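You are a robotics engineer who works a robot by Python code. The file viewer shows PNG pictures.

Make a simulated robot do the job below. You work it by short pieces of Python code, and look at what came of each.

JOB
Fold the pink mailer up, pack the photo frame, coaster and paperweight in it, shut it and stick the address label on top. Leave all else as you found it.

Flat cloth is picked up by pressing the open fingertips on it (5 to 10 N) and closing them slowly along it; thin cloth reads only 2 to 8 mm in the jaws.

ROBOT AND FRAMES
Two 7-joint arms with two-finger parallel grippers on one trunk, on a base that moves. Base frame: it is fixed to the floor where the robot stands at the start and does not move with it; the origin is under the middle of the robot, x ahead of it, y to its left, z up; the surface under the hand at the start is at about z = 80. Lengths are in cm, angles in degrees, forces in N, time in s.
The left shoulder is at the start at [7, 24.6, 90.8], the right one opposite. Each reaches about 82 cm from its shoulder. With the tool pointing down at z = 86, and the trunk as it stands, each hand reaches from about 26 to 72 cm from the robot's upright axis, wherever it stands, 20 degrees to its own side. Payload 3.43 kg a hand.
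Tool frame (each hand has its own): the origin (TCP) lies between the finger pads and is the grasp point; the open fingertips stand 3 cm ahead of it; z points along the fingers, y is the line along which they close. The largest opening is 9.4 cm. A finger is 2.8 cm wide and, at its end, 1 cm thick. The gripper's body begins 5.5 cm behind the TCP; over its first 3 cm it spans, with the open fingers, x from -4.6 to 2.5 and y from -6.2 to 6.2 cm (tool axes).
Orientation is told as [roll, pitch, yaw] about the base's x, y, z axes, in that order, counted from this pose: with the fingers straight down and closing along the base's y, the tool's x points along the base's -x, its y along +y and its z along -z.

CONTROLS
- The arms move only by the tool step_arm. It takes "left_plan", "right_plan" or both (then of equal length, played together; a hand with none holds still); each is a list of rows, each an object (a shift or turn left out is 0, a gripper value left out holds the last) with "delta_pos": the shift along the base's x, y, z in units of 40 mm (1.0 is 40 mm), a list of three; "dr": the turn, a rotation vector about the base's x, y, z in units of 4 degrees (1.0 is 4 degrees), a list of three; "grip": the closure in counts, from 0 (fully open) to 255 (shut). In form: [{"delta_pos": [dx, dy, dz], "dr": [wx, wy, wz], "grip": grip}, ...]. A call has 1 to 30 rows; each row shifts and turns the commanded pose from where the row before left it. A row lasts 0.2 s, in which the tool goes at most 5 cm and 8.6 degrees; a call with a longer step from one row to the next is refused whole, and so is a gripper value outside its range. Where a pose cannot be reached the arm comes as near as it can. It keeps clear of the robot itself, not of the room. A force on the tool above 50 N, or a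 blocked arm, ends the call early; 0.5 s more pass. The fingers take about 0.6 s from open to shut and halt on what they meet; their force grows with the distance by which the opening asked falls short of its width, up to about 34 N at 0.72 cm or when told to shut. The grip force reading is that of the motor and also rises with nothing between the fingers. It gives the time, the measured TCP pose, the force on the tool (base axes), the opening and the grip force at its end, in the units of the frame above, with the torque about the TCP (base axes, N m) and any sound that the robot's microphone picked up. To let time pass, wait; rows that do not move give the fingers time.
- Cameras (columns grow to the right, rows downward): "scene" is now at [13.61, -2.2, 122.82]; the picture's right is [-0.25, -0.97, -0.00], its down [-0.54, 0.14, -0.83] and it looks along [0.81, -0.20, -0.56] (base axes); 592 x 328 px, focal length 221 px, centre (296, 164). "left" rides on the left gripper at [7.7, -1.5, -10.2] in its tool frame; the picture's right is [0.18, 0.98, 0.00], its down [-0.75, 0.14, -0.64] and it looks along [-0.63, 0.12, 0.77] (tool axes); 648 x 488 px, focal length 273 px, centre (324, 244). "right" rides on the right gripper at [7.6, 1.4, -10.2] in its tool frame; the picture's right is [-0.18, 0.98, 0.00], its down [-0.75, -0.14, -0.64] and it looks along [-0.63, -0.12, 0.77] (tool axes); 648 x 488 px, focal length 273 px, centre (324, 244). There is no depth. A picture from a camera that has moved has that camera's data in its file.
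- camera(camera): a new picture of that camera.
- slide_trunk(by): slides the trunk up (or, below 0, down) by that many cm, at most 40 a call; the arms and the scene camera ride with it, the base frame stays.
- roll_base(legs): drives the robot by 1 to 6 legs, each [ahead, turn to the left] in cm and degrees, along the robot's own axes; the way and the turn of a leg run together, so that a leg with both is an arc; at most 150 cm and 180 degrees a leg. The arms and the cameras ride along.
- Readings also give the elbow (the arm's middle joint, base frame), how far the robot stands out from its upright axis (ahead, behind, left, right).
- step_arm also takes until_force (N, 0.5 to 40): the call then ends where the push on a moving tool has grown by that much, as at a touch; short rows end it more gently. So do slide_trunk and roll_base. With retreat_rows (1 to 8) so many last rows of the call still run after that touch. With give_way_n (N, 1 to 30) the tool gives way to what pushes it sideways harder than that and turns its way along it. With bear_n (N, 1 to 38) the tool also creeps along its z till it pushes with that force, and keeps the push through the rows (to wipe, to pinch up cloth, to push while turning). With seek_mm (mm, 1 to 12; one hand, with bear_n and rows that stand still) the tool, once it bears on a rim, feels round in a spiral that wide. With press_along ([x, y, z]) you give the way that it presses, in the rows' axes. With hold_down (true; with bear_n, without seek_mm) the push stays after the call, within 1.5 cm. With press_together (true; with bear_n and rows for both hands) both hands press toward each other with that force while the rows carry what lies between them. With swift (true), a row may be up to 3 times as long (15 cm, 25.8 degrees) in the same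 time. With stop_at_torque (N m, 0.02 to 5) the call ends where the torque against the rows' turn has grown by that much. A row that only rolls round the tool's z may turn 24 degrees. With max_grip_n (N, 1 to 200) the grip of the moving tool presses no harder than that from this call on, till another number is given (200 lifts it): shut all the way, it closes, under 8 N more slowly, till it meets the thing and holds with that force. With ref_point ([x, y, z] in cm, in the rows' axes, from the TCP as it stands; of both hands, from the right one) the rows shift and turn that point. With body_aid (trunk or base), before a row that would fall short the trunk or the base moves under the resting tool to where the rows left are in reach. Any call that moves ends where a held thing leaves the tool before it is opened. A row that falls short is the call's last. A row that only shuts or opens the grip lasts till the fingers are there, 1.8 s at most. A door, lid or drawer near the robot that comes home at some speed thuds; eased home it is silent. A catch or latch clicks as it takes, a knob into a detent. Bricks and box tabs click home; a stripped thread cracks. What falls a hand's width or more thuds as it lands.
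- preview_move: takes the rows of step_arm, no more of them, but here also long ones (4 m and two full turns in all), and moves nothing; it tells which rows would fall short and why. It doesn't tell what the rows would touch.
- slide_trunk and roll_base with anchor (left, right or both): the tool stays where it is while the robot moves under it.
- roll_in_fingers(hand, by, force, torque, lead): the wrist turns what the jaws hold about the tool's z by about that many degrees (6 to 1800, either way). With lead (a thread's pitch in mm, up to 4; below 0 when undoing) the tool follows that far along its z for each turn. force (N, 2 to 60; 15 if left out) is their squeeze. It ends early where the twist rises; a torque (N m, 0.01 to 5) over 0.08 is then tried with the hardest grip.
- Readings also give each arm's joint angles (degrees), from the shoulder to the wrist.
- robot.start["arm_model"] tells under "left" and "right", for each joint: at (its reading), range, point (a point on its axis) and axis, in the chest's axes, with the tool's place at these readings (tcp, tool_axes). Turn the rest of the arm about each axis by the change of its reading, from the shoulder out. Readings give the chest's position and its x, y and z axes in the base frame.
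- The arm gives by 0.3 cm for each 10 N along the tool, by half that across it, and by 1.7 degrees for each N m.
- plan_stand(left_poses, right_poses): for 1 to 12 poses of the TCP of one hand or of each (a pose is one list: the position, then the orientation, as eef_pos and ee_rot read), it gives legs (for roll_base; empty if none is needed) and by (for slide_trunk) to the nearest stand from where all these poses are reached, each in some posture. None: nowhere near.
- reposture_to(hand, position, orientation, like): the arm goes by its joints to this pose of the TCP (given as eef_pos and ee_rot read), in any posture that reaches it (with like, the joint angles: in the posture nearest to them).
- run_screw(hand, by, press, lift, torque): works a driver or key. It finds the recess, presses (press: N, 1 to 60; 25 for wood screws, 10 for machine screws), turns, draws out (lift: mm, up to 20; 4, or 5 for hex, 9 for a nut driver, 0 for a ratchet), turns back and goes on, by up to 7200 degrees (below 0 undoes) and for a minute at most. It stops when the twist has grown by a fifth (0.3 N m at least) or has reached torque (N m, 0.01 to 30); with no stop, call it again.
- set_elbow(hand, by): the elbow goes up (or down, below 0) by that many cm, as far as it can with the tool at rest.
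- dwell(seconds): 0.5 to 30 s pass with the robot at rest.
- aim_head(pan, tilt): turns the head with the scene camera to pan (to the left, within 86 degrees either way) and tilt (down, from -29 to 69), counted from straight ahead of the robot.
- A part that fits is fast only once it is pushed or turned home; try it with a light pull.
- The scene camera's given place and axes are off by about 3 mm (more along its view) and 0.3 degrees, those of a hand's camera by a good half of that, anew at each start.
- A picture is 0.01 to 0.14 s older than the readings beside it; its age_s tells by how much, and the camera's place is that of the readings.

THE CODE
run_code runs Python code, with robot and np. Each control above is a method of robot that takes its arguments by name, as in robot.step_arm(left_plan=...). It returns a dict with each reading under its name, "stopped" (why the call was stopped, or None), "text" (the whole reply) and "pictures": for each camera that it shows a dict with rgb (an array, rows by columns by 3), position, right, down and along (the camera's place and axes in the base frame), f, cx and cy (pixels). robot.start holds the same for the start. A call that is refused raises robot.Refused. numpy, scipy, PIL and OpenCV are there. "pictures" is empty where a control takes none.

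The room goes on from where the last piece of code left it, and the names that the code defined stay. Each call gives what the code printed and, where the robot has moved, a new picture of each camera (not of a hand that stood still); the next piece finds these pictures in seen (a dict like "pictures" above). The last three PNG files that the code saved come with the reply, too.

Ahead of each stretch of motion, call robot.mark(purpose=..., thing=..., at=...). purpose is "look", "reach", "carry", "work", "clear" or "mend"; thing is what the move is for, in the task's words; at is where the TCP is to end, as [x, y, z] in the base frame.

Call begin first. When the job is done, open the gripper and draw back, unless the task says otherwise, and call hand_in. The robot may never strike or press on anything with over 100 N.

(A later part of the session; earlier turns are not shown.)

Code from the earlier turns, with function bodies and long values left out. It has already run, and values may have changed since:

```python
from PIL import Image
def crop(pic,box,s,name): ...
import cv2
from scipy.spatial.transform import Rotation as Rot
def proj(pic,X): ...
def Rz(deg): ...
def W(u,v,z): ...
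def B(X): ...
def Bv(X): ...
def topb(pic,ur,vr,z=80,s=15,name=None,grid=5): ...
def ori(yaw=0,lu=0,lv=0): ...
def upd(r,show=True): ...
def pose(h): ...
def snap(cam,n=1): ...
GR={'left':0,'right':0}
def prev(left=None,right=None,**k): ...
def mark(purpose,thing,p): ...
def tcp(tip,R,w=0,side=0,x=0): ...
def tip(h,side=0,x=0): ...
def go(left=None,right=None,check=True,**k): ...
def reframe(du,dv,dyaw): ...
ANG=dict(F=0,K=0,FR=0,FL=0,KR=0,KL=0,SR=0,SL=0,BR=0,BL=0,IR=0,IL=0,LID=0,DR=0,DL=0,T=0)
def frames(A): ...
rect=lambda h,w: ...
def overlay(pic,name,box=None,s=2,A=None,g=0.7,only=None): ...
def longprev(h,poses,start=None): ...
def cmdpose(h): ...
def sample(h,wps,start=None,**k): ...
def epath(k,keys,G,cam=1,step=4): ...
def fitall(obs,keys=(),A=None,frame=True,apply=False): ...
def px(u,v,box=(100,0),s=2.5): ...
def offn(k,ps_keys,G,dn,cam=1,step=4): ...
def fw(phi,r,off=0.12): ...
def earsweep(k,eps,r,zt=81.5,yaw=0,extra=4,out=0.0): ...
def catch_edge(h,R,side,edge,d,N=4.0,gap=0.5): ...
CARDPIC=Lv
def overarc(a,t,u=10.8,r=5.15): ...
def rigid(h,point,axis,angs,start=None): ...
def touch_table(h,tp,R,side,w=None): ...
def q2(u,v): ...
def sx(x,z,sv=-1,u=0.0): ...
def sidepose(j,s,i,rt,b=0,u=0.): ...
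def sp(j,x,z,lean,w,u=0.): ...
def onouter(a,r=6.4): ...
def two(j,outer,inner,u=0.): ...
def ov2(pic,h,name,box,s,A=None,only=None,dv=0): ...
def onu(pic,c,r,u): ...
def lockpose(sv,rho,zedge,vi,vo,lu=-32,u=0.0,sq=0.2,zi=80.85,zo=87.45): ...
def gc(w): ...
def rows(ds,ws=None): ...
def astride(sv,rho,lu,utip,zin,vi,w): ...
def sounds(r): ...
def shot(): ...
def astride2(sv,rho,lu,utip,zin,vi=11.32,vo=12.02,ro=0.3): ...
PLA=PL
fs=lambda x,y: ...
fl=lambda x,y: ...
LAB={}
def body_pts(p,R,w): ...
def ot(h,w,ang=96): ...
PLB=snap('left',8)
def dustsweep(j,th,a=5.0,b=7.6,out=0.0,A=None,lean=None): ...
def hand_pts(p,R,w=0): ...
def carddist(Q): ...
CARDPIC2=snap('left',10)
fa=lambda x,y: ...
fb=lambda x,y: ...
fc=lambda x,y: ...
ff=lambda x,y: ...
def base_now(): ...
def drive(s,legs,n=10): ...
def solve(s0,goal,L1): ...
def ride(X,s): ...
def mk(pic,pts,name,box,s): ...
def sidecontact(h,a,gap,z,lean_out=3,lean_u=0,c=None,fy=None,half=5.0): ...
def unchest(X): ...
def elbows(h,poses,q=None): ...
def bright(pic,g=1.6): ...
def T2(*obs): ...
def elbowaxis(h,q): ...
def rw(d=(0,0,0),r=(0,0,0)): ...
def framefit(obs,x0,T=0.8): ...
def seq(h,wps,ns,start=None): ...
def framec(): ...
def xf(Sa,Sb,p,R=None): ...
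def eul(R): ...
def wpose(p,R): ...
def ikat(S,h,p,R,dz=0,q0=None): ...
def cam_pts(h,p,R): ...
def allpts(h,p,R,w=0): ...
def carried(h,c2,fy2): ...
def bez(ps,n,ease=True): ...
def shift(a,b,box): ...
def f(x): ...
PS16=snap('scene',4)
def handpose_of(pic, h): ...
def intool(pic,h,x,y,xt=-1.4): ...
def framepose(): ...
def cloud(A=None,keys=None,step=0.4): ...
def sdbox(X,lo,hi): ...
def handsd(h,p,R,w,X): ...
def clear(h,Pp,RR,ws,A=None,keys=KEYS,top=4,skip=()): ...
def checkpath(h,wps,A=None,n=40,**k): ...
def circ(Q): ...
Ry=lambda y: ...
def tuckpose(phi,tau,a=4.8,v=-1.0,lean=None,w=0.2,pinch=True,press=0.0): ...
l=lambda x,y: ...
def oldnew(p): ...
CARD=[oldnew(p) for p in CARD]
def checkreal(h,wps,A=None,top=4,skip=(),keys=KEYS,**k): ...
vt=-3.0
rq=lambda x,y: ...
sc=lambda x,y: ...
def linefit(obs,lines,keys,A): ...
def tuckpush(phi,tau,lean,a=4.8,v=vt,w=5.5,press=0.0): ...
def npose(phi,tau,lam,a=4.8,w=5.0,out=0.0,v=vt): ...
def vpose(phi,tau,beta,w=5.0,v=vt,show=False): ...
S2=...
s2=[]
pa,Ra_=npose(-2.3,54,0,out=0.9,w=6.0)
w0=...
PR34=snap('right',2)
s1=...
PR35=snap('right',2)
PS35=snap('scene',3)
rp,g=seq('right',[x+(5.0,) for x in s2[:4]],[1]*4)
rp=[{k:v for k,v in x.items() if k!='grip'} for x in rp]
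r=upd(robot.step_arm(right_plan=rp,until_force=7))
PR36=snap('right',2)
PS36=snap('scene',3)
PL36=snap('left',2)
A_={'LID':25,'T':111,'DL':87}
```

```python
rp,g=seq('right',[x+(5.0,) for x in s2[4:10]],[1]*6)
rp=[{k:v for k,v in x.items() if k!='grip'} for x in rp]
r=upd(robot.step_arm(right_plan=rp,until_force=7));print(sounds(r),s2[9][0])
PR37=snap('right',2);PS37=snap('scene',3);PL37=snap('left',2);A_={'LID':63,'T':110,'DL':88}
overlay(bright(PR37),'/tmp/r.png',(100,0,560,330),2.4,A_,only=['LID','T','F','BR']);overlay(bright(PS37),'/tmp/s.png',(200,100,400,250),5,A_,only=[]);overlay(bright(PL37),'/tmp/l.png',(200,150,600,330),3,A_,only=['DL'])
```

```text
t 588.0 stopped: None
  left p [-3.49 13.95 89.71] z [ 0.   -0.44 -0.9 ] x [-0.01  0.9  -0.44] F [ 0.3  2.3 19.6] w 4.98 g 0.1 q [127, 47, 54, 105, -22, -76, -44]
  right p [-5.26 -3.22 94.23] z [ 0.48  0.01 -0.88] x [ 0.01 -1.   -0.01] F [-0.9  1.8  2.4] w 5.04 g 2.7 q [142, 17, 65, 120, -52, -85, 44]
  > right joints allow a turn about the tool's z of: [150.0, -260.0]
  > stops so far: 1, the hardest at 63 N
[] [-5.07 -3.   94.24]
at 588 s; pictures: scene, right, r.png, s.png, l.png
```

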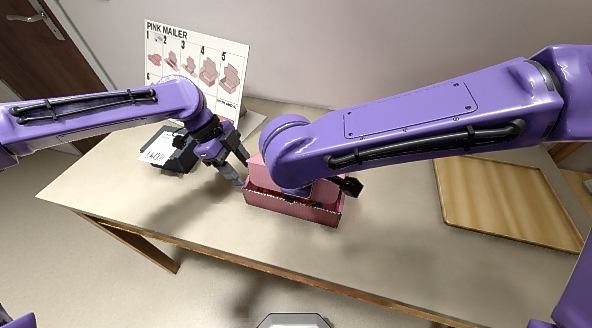

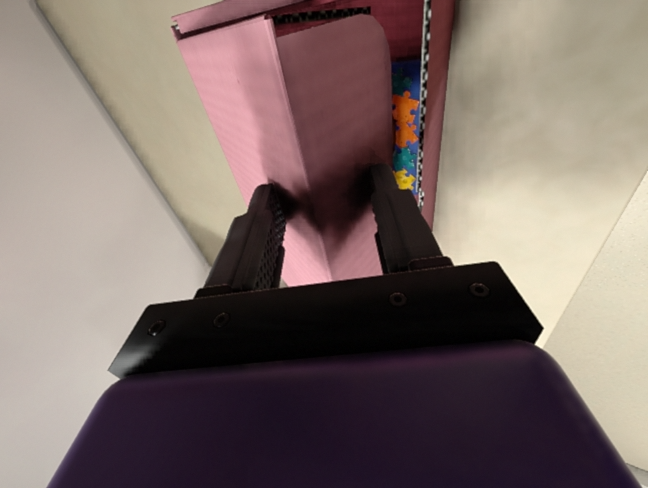

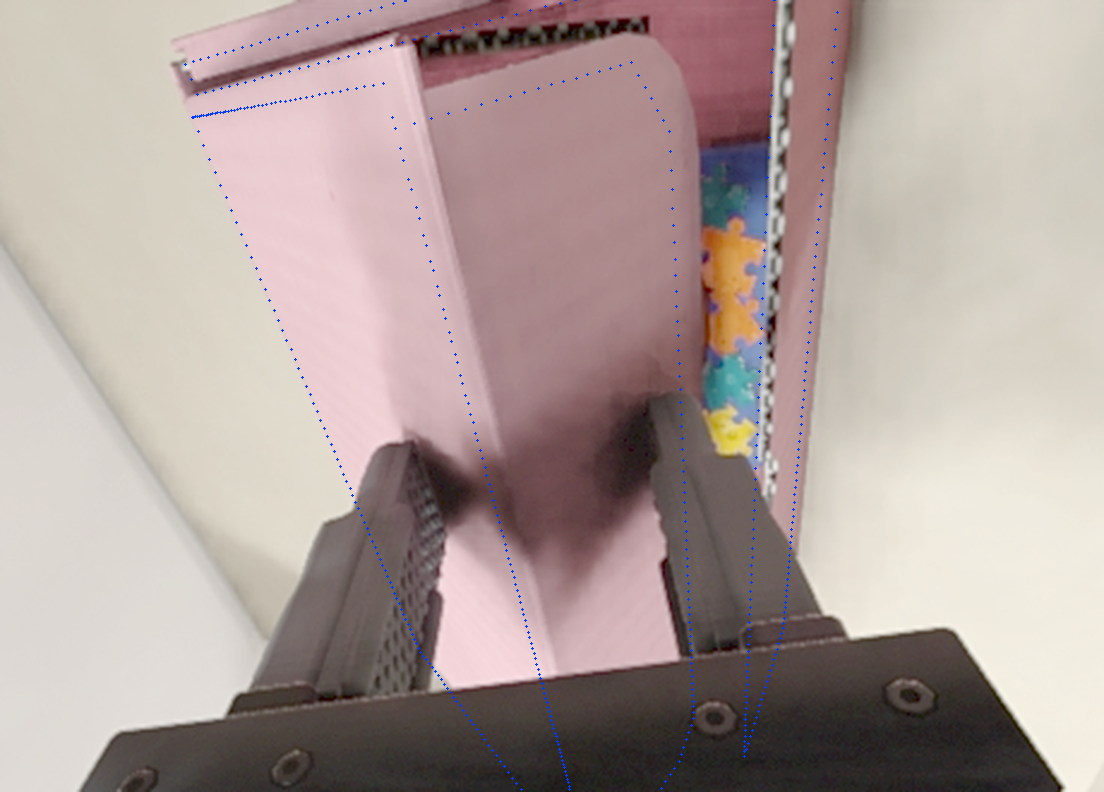

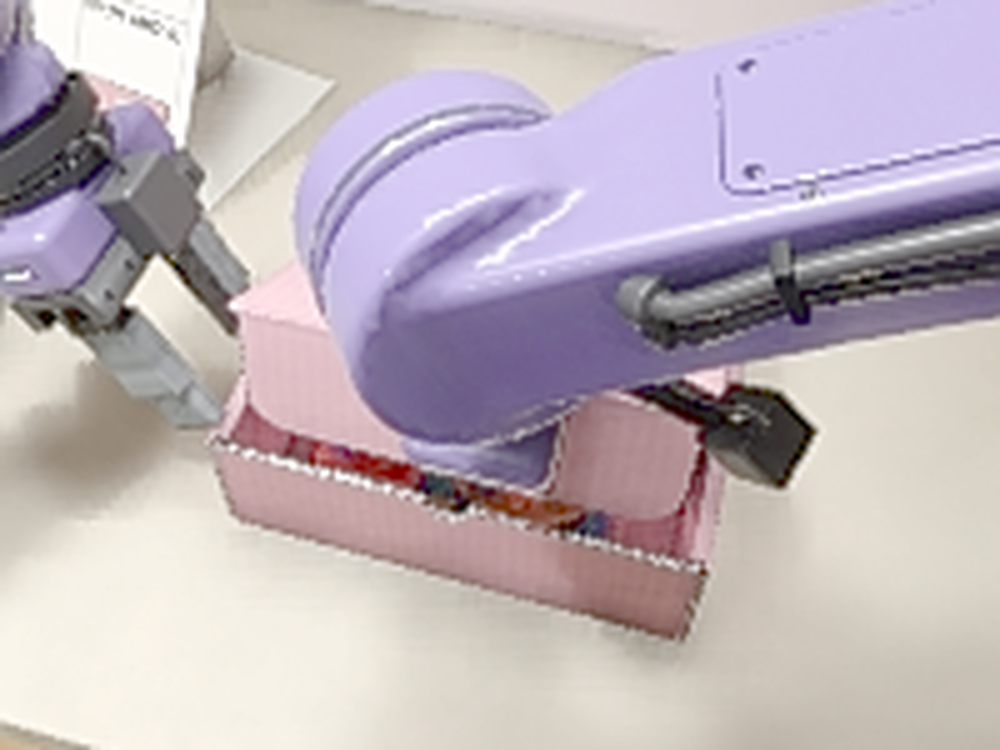

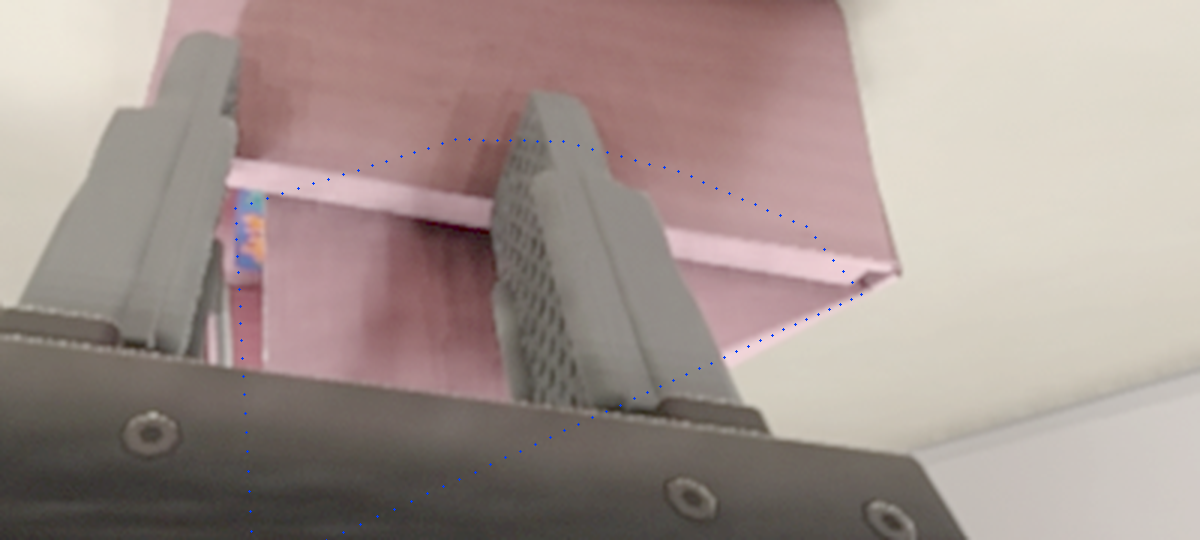

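```python
def fpose(phi,lam,w,b=3.9,v=vt):
    o,l1,e2,ln=frames({**ANG,'LID':phi})['LID'];R=ori(90,lu=-lam)
    return o+(14.85-b)*l1+v*e2-0.11*ln-R@np.array([0,-w/2,3.0]),R
S3=[(71.5,27,5.5),(72.5,20,6.1),(74,13,6.7),(78,8,6.7),(83,5,6.7),(87,4,6.7)]
s3=[fpose(*a)+(a[2],) for a in S3]
for a,(p,R,w) in zip(S3,s3): clear('right',[p],[R],[w],{'LID':a[0],'T':97},top=2,keys=['F','T','LID'],skip=(('f-','LID'),))
rp1=[{k:v for k,v in x.items() if k!='grip'} for x in seq('right',[x+(5.0,) for x in s2[10:]],[1,1])[0]]
r=upd(robot.step_arm(right_plan=rp1,until_force=7),False);print(r['stopped'],pose('right')[0],Bv(r['right_contact_force']))
PR38=snap('right',2);overlay(bright(PR38),'/tmp/a.png',(100,0,560,330),2.4,{'LID':71,'T':106},only=['T','F'])
if not r['stopped']:
    rp,g=seq('right',s3,[1]*len(s3))
    r=upd(robot.step_arm(right_plan=rp,until_force=8));GR['right']=g;print(sounds(r),tip('right',-1))
    PR39=snap('right',2);PS39=snap('scene',3);A_={'LID':87,'T':97,'DL':88}
    overlay(bright(PR39),'/tmp/r.png',(100,0,560,330),2.4,A_,only=['LID','F']);overlay(bright(PS39),'/tmp/s.png',(200,100,400,250),5,A_,only=[])
```

```text
right [(('f+', 'T'), (0.16, 0)), (('f+', 'F'), (1.04, 0))]
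right [(('f+', 'T'), (1.12, 0)), (('f+', 'F'), (1.68, 0))]
right [(('f+', 'T'), (2.1, 0)), (('f+', 'F'), (2.31, 0))]
right [(('f+', 'F'), (2.36, 0)), (('f+', 'T'), (2.47, 0))]
right [(('f+', 'F'), (2.12, 0)), (('f+', 'T'), (2.65, 0))]
right [(('f+', 'F'), (1.89, 0)), (('f+', 'T'), (2.7, 0))]
None [-5.9  -2.92 92.69] [-1.28  0.22  2.6 ]
t 590.9 stopped: None
  left p [-3.49 13.95 89.71] z [ 0.   -0.44 -0.9 ] x [-0.    0.9  -0.44] F [ 2.2  1.6 18.8] w 4.98 g 0.1 q [126, 47, 54, 105, -22, -76, -44]
  right p [-6.59 -3.05 91.29] z [ 0.07 -0.   -1.  ] x [ 0. -1.  0.] F [-0.6  1.6  2.7] w 6.7 g 0.0 q [130, 21, 67, 112, -36, -87, 31]
  > right joints allow a turn about the tool's z of: [190.0, -250.0]
  > stops so far: 1, the hardest at 63 N
[] [-3.02 -3.05 88.55]
at 591 s; pictures: scene, right, a.png, r.png, s.png
```

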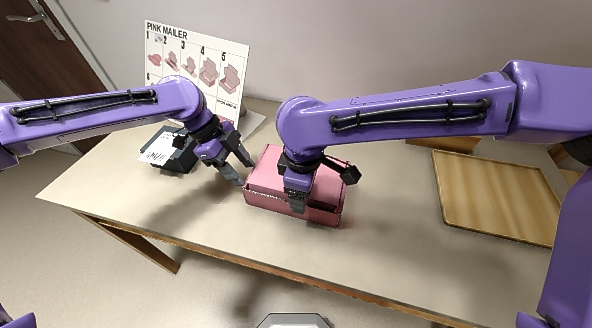

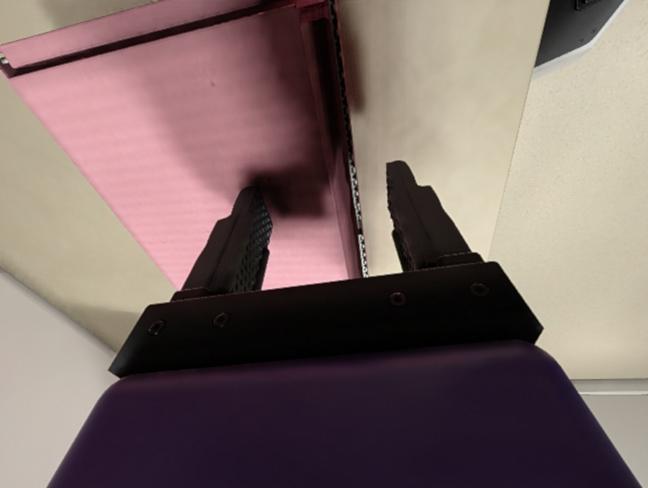

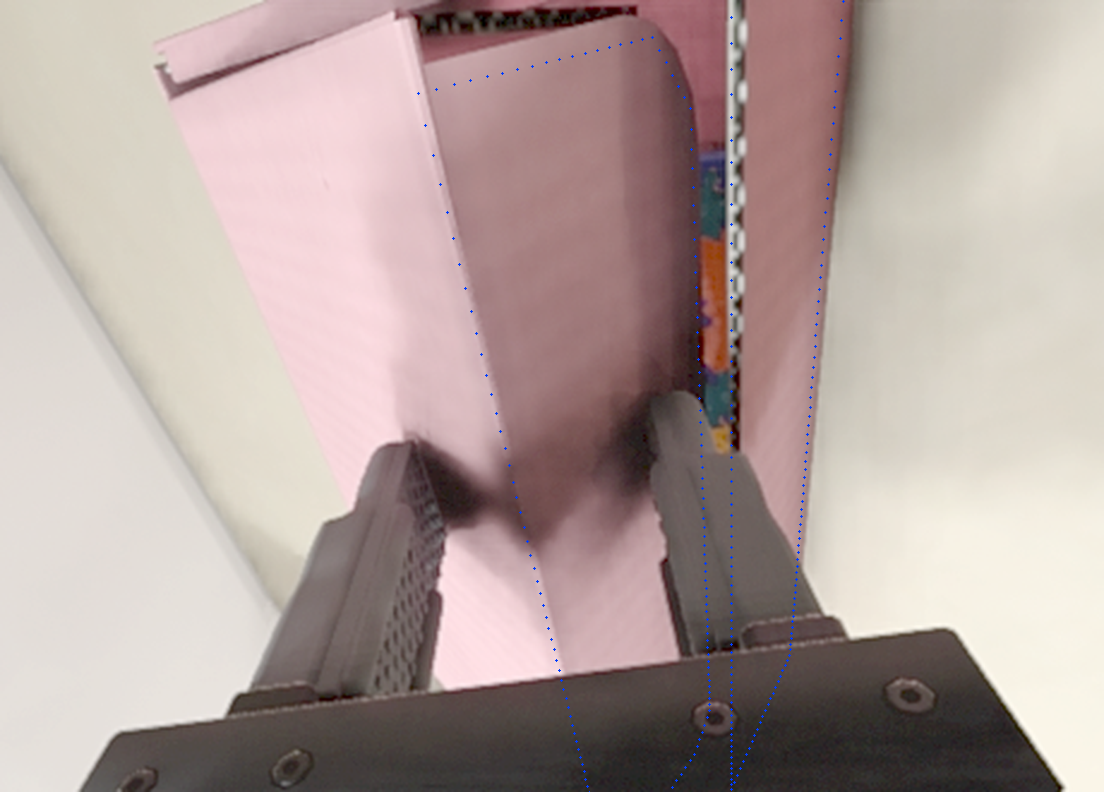

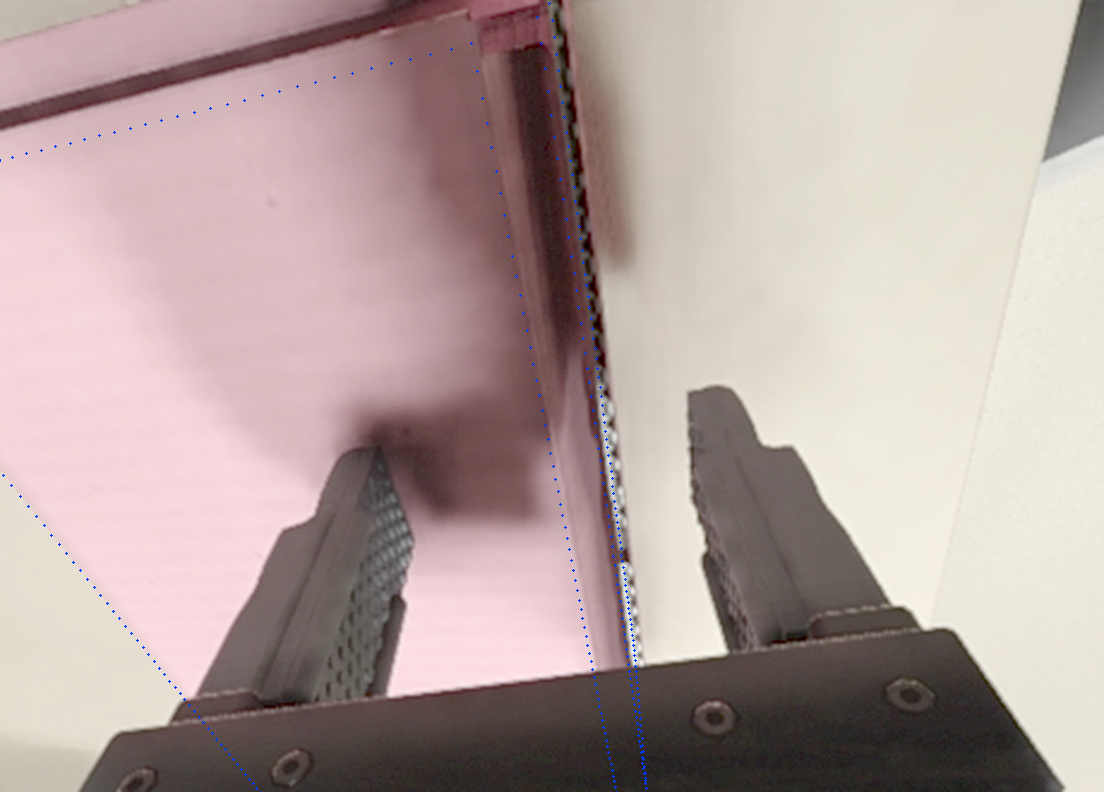

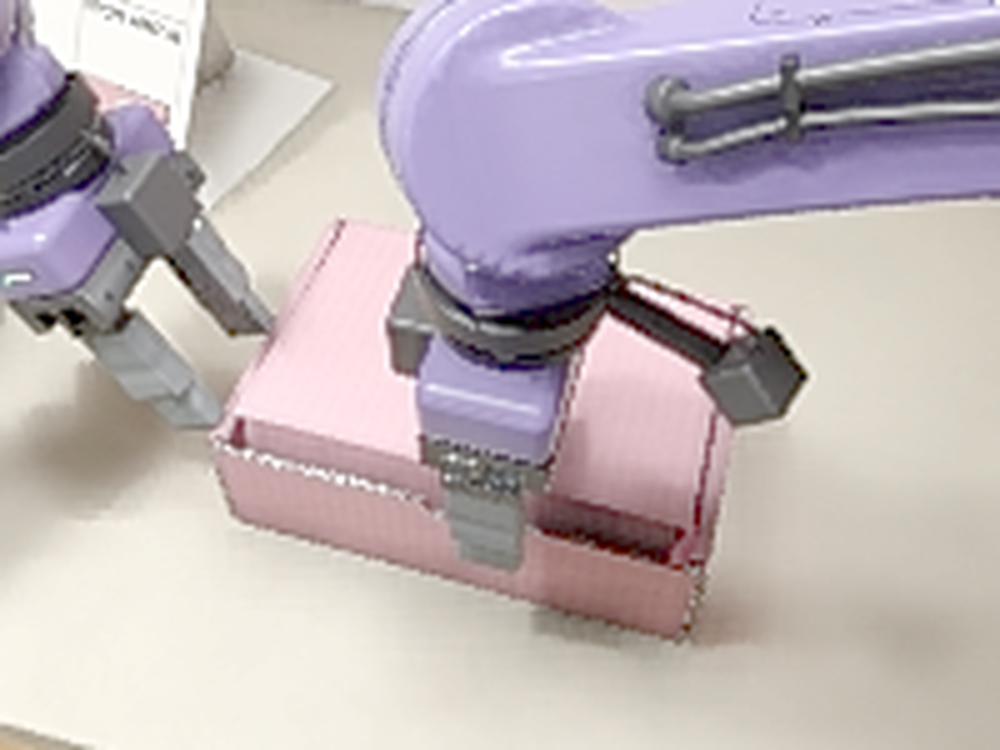

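```python
r=upd(robot.step_arm(right_plan=rows([(-0.01,0,-0.22)]*8),until_force=6));print(sounds(r),tip('right',-1))
PR40=snap('right',2);PS40=snap('scene',3);PL40=snap('left',2);A_={'LID':92.5,'T':95,'DL':88}
overlay(bright(PR40),'/tmp/r.png',(0,0,460,330),2.4,A_,only=['LID','F']);overlay(bright(PS40),'/tmp/s.png',(200,100,400,250),5,A_,only=[]);overlay(bright(PL40),'/tmp/l.png',(200,150,600,330),3,A_,only=[])
```

```text
t 593.3 stopped: stopped in row 8 (right hand): the force on the tool changed by as much as was asked; the commanded pose now lies on the row's line, as far along as the tool got
  left p [-3.49 13.95 89.71] z [ 0.   -0.44 -0.9 ] x [-0.    0.9  -0.44] F [-0.3  1.7 19.7] w 4.98 g 0.1 q [126, 47, 54, 105, -22, -76, -44]
  right p [-6.55 -2.76 89.84] z [ 0.08  0.   -1.  ] x [ 0. -1.  0.] F [1.  1.  1.7] w 6.72 g 0.2 q [129, 20, 66, 113, -38, -84, 31]
  > right joints allow a turn about the tool's z of: [200.0, -250.0]
  > stops so far: 1, the hardest at 63 N
  > stopped in row 8 (right hand): the force on the tool changed by as much as was asked; the commanded pose now lies on the row's line, as far along as the tool got
[] [-2.97 -2.76 87.11]
at 593 s; pictures: scene, right, r.png, s.png, l.png
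```

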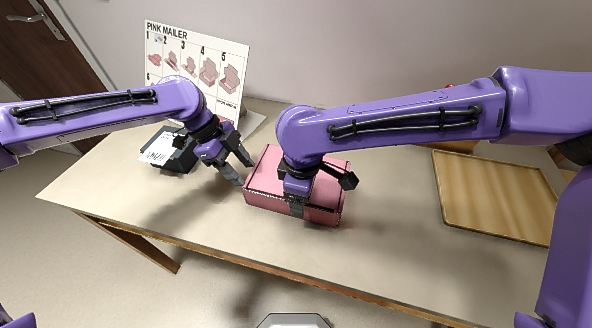

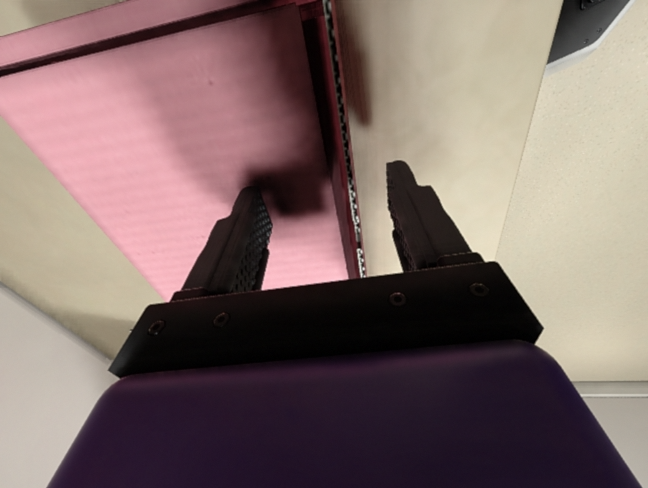

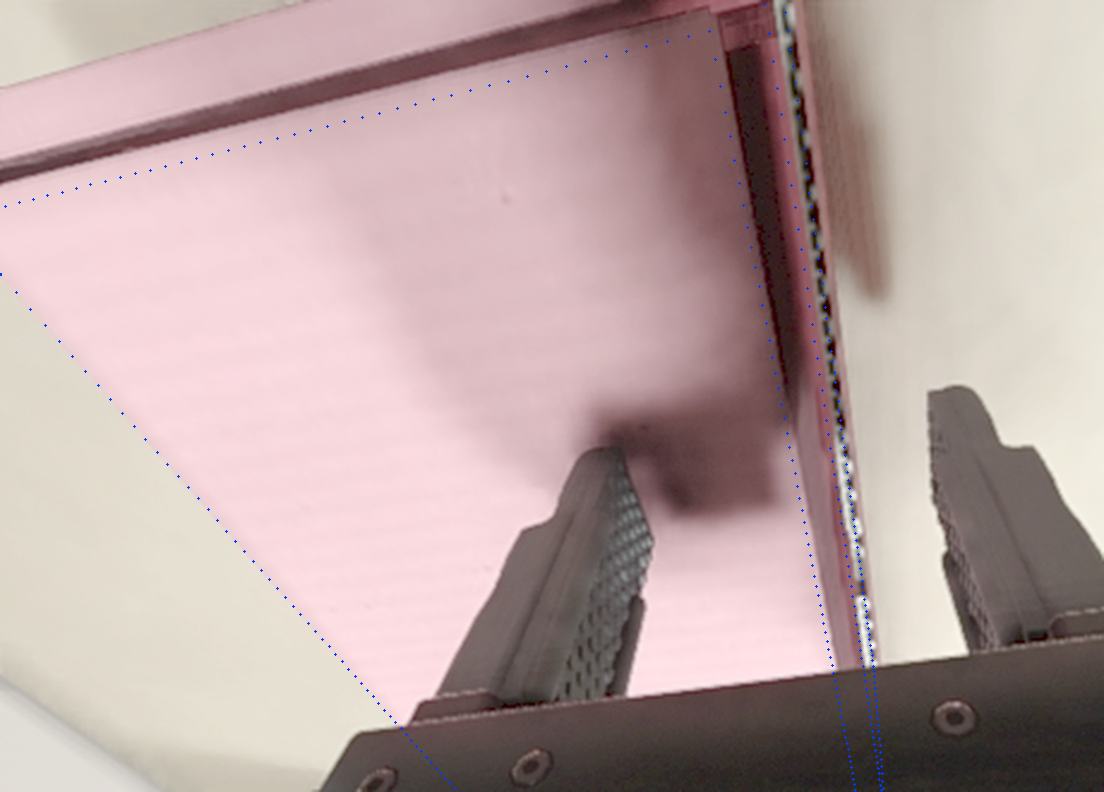

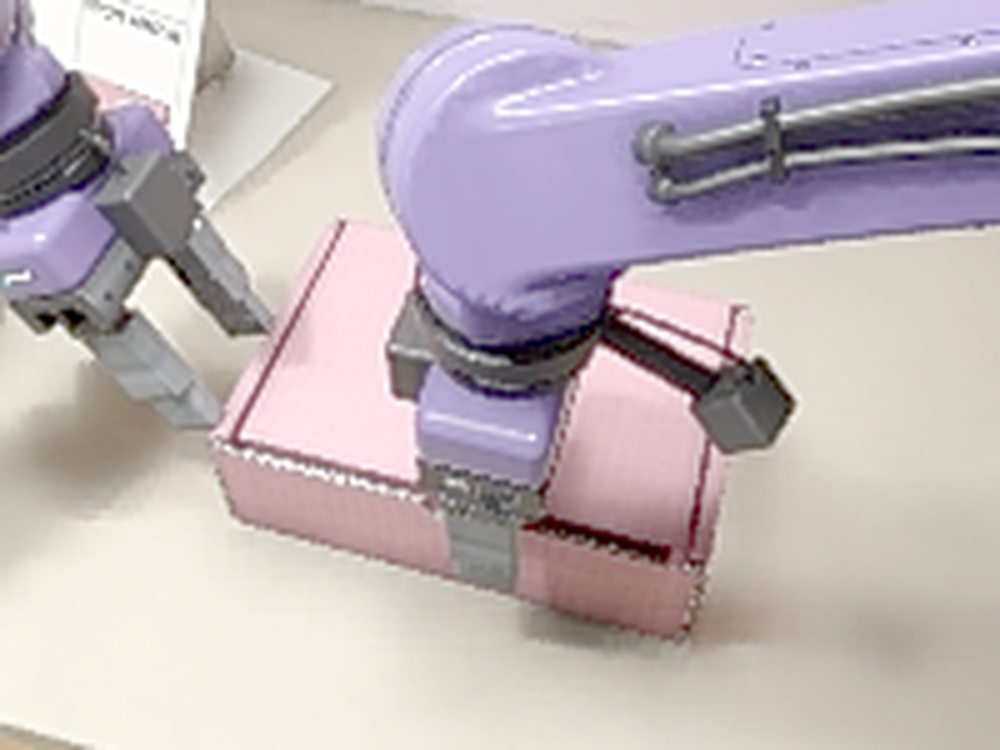

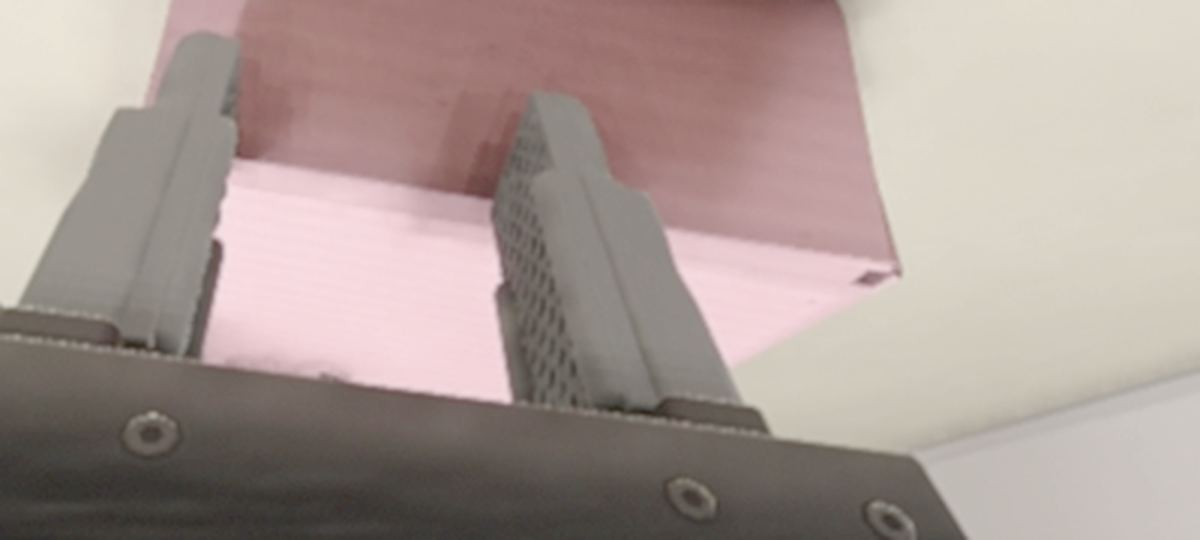

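```python
print([B(p).round(2) for p in LAB])
crop(bright(PLB),(0,0,648,488),1.7,'/tmp/a.png');crop(bright(PLA),(0,0,648,488),1.7,'/tmp/b.png');crop(bright(PS16),(130,30,270,230),5,'/tmp/c.png')
```

```text
Traceback (most recent call last):
  File "code225", line 1, in <module>
    print([B(p).round(2) for p in LAB])
           ~^^^
  File "code5", line 7, in B
    def B(X): return Rz(BOX['yaw']).T@(np.asarray(X,float)-BOX['o'])
                                       ~~~~~~~~~~^^^^^^^^^
ValueError: could not convert string to float: 'holder foot FR'
at 593 s; pictures: none, as the robot has not moved
```

```python
for k,p in LAB.items(): print(k,B(p).round(2))
crop(bright(PLB),(0,0,648,488),1.7,'/tmp/a.png');crop(bright(PLA),(0,0,648,488),1.7,'/tmp/b.png');crop(bright(PS16),(130,30,270,230),5,'/tmp/c.png')
```

```text
holder foot FR [-2.5  33.74 78.45]
holder top FR [-3.19 33.01 86.43]
label FR [-6.64 34.98 86.66]
label BL [ 5.02 43.32 86.82]
holder top BL [ 7.25 45.18 86.69]
at 593 s; pictures: a.png, b.png, c.png
```

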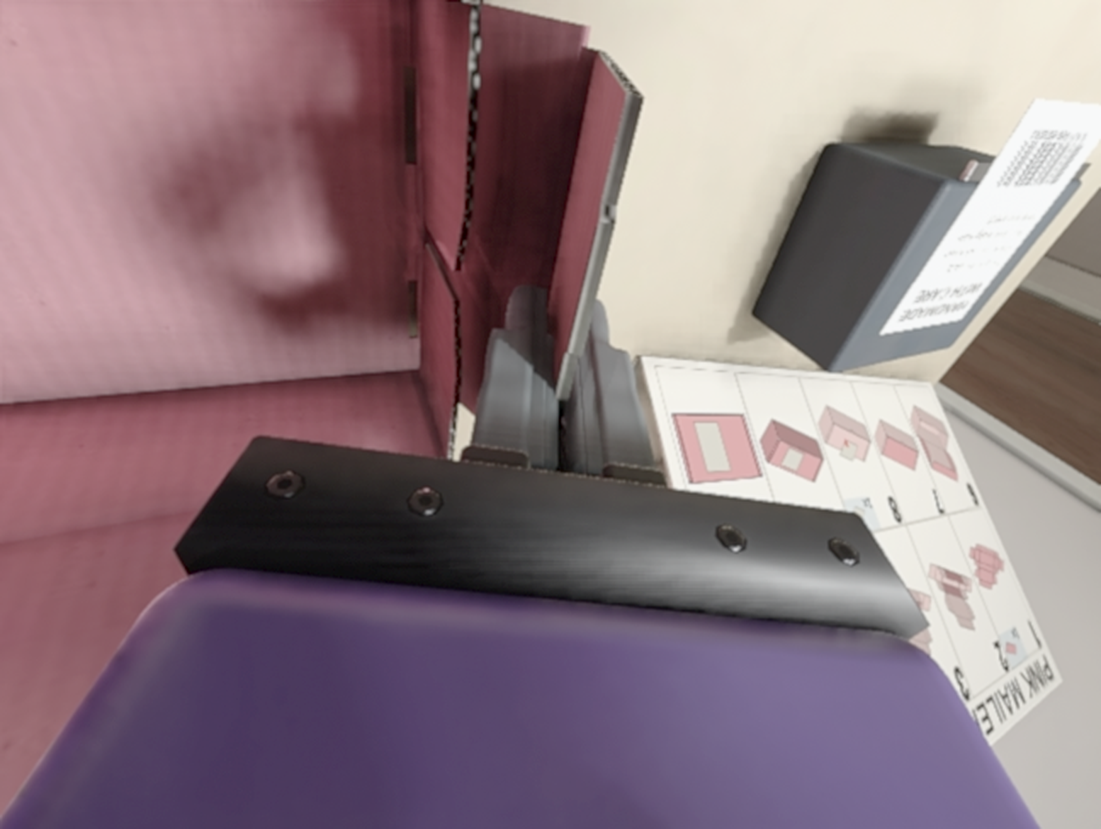

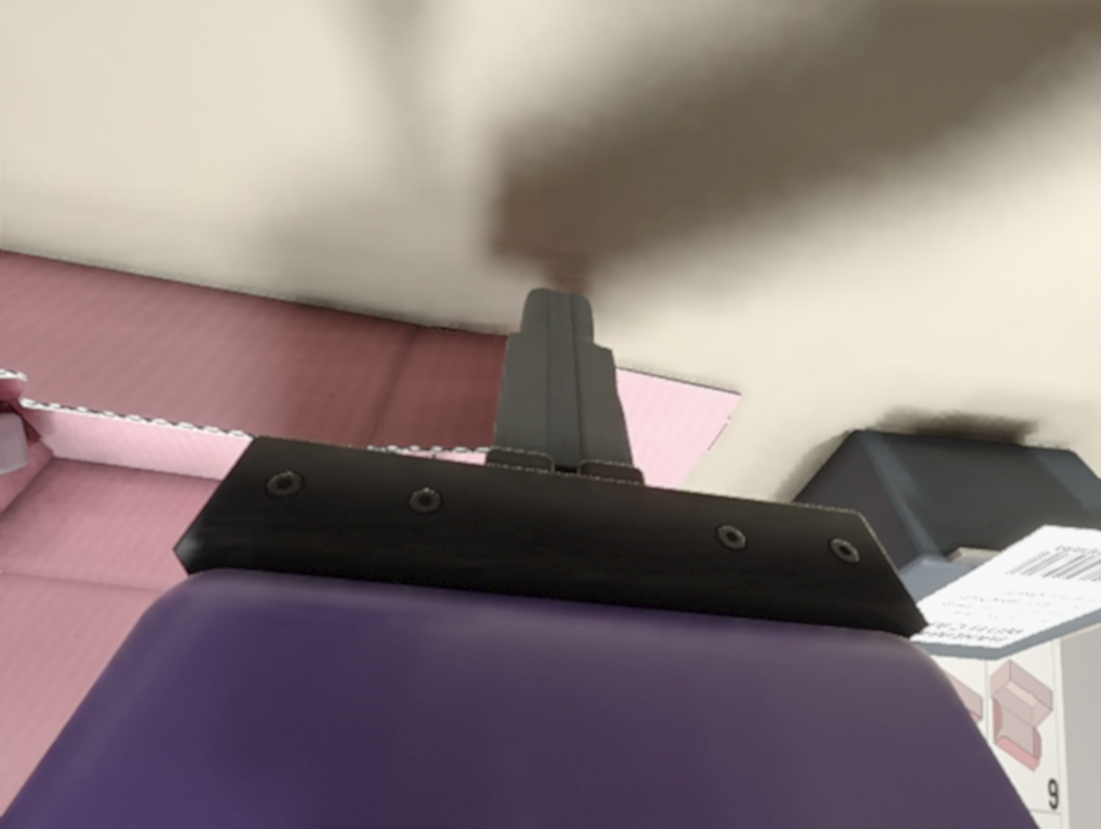

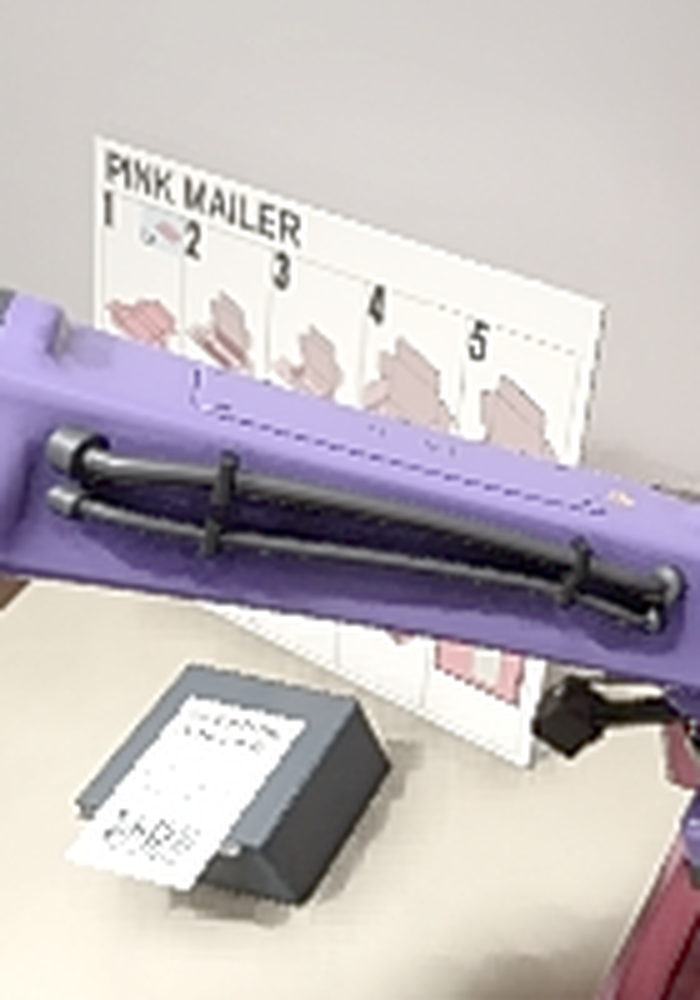

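```python
def cardview(pic,name,a=(0,38),b=(0,31),s=30):
    c0,c1,ct=[W(*p) for p in CARD];e=(c1-c0)/np.linalg.norm(c1-c0);f=(ct-c0)/np.linalg.norm(ct-c0)
    aa,bb=np.meshgrid(np.arange(a[1],a[0],-1/s),np.arange(b[1],b[0],-1/s))
    uv=proj(pic,c0+aa[...,None]*e+bb[...,None]*f).astype(np.float32)
    Image.fromarray(cv2.remap(pic['rgb'],uv[...,0]-0.5,uv[...,1]-0.5,cv2.INTER_CUBIC)).save(name)
cardview(CARDPIC2,'/tmp/a.png',(-2,26),(-1,17),45);cardview(CARDPIC,'/tmp/b.png',(-2,26),(-1,17),45);cardview(PLB,'/tmp/c.png',(-2,26),(-1,17),45)
```

```text
at 593 s; pictures: a.png, b.png, c.png
```

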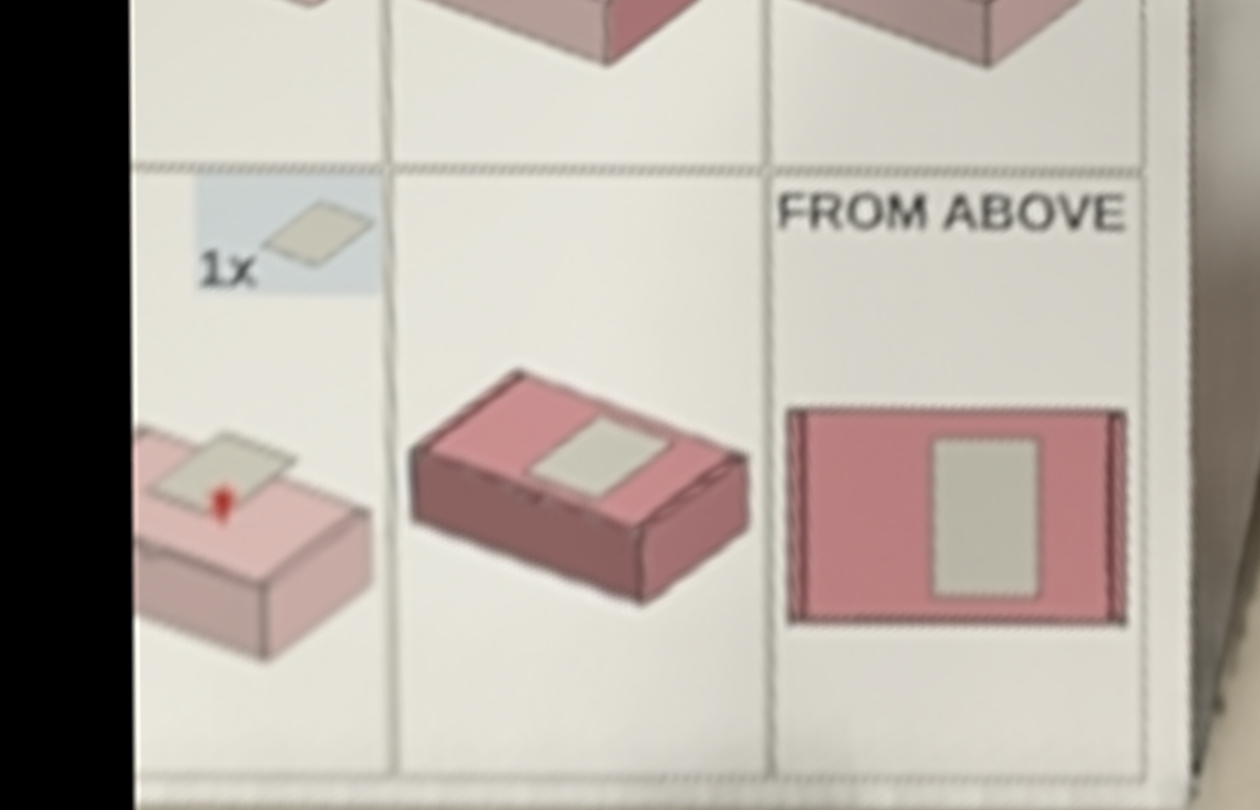

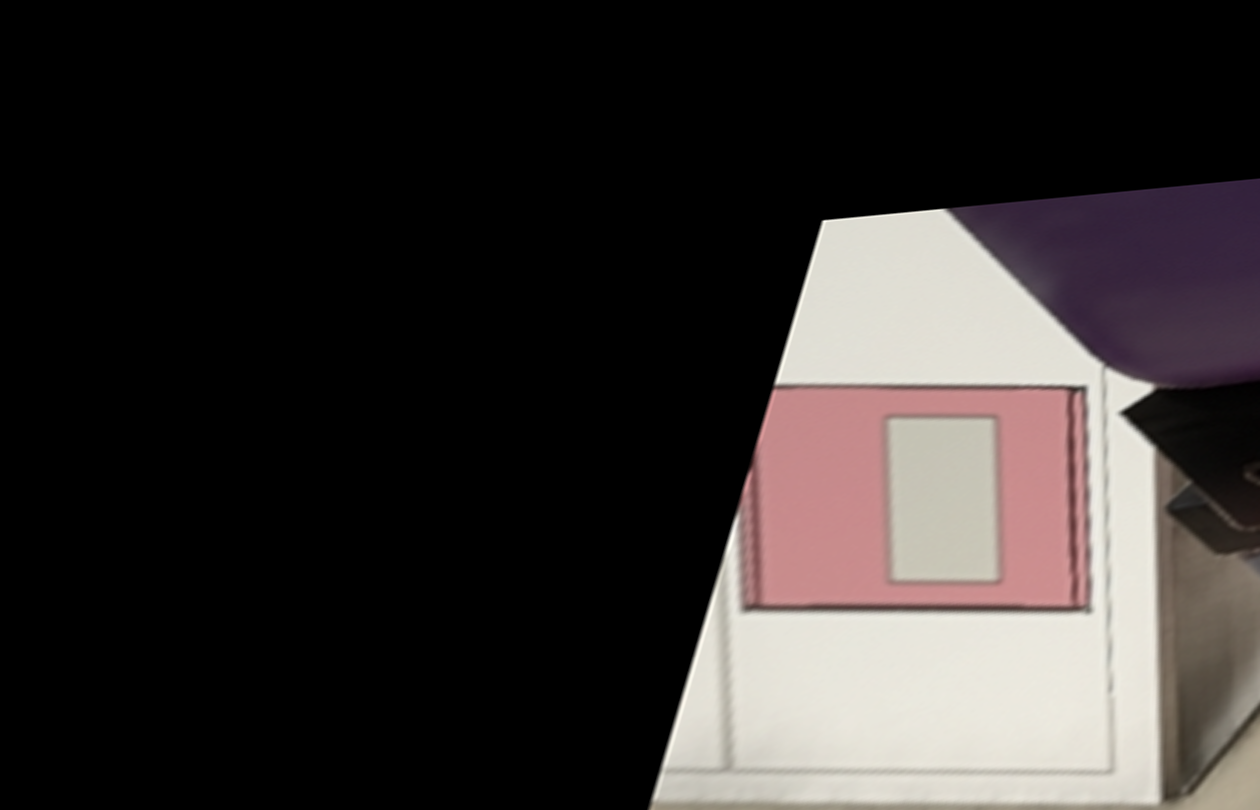

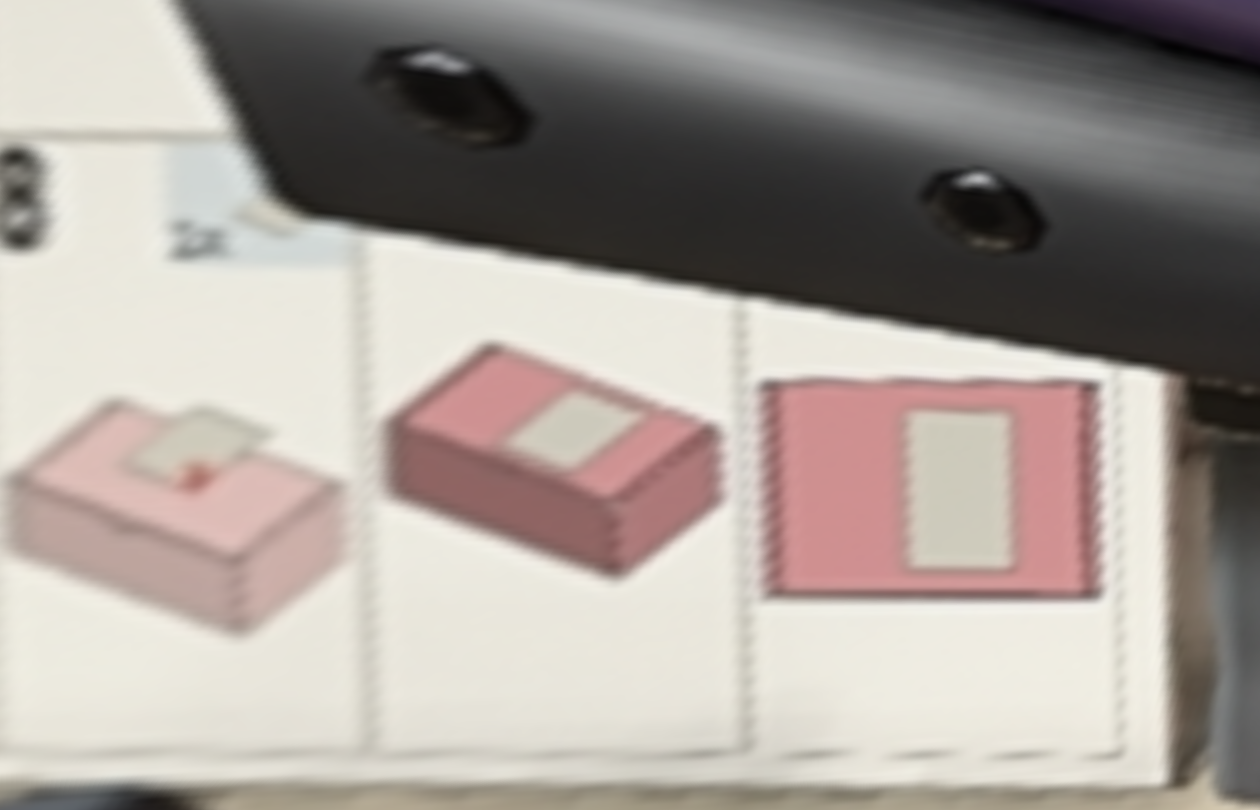

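```python
topb(bright(PS16),(-12,12),(28,50),z=86.66,s=35,name='/tmp/a.png',grid=2)
LY=2.0;LE=np.array([-6.8,38.9,86.66])
def labR(yaw,lean): return Rz(yaw)@ori(-90,lu=-lean)
Rg=labR(LY,85);pl,Rl=pose('left')
pre=tcp(LE+Rz(LY)@[-3.0,0,0.6],Rg)
wl=[(pl+[-0.3,1.2,1.6],Rl,5),(np.array([-9.5,24,93]),Rot.from_matrix(ori(-90,lu=-35,lv=13)).as_matrix(),4),(np.array([-14.5,35,90.5]),labR(LY,70),3.2),(pre,Rg,3.0)]
checkreal('left',wl,A={'LID':93,'T':95},v=3.5,w=7.5,smooth=0.4)
Pp,RR,G=sample('left',wl,v=3.5,w=7.5,smooth=0.4)
for p,R in zip(Pp,RR):
    Q=allpts('left',p,R.as_matrix(),4);d=sdbox(Q,[-7,33,80],[7.5,46,86.8]).min();print(p.round(1),'minz',Q[:,2].min().round(1),'holder',d.round(1),'card',carddist(Q).round(1))
prev(left=wl,v=3.5,w=7.5,smooth=0.4)
elbows('left',[(p,R.as_matrix()) for p,R in zip(Pp[::2],RR[::2])]+[(tcp(LE+[1.3,0,0],Rg),Rg)])
```

```text
13 rows left [(('f-', 'SL'), (-0.58, 0)), (('f+', 'SL'), (-0.55, 0)), (('f-', 'BL'), (-0.55, 0)), (('f+', 'BL'), (-0.53, 0))]
[-3.5 13.8 89.2] minz 85.9 holder 8.4 card 13.5
[-4.2 15.6 91. ] minz 87.6 holder 9.0 card 14.7
[-5.2 17.3 91.7] minz 88.0 holder 9.5 card 15.9
[-6.3 19.1 92.1] minz 88.1 holder 10.1 card 16.3
[-7.5 20.8 92.4] minz 88.2 holder 11.0 card 17.0
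[-8.6 22.6 92.7] minz 88.4 holder 10.5 card 18.1
[-9.7 24.5 92.8] minz 88.4 holder 8.7 card 19.3
[-10.7  26.5  92.4] minz 88.0 holder 7.0 card 20.5
[-11.6  28.7  91.9] minz 87.6 holder 5.5 card 21.5
[-12.6  30.8  91.4] minz 87.2 holder 4.9 card 22.7
[-13.6  33.   91. ] minz 86.9 holder 5.2 card 24.0
[-14.1  35.   90.2] minz 86.1 holder 5.2 card 24.5
[-13.6  36.9  89. ] minz 83.9 holder 4.3 card 23.7
[-12.8  38.7  87.5] minz 81.6 holder 3.0 card 22.7
13 rows
left hand would fall short: row 9, 10, 11 (row 9: joint 4 at its end (1 is at the shoulder); short by 2.1 cm and 6.0 degrees; another posture of the arm reaches the last pose; with body_aid the robot looks for a place from which the rows are in reach)
left [-3.5 13.8 89.2] [126.  47.  54. 105. -23. -76. -45.] 0.0 elbow [-32.8  37.2 112.9] wrist [ -3.5  22.2 106.2]
left [-5.2 17.3 91.7] [133.  57.  52. 113. -32. -75. -43.] 0.0 elbow [-38.   39.4 112.5] wrist [ -8.   24.7 109. ]
left [-7.5 20.8 92.4] [139.  73.  51. 126. -51. -72. -39.] 0.0 elbow [-44.6  41.6 108.4] wrist [-14.6  26.5 109. ]
left [-9.7 24.5 92.8] [140.  92.  53. 136. -69. -73. -39.] 0.0 elbow [-50.9  41.8 101.6] wrist [-20.8  28.3 107.7]
left [-11.6  28.7  91.9] [137. 112.  53. 143. -86. -68. -49.] 0.0 elbow [-57.2  38.7  94.2] wrist [-26.2  30.7 104. ]
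left [-13.6  33.   91. ] [133. 130.  52. 144. -96. -54. -70.] 0.32 elbow [-62.2  33.1  88.9] wrist [-30.4  33.7  99.4]
left [-13.6  36.9  89. ] [135. 142.  44. 139. -98. -35. -96.] 0.0 elbow [-63.7  28.1  84.9] wrist [-32.2  36.2  93. ]
left [-8.5 38.8 86.9] [ 147.  139.   30.  127. -100.  -24. -108.] 0.0 elbow [-59.4  30.   82.6] wrist [-27.4  38.1  88.6]
at 593 s; pictures: scene, a.png
```

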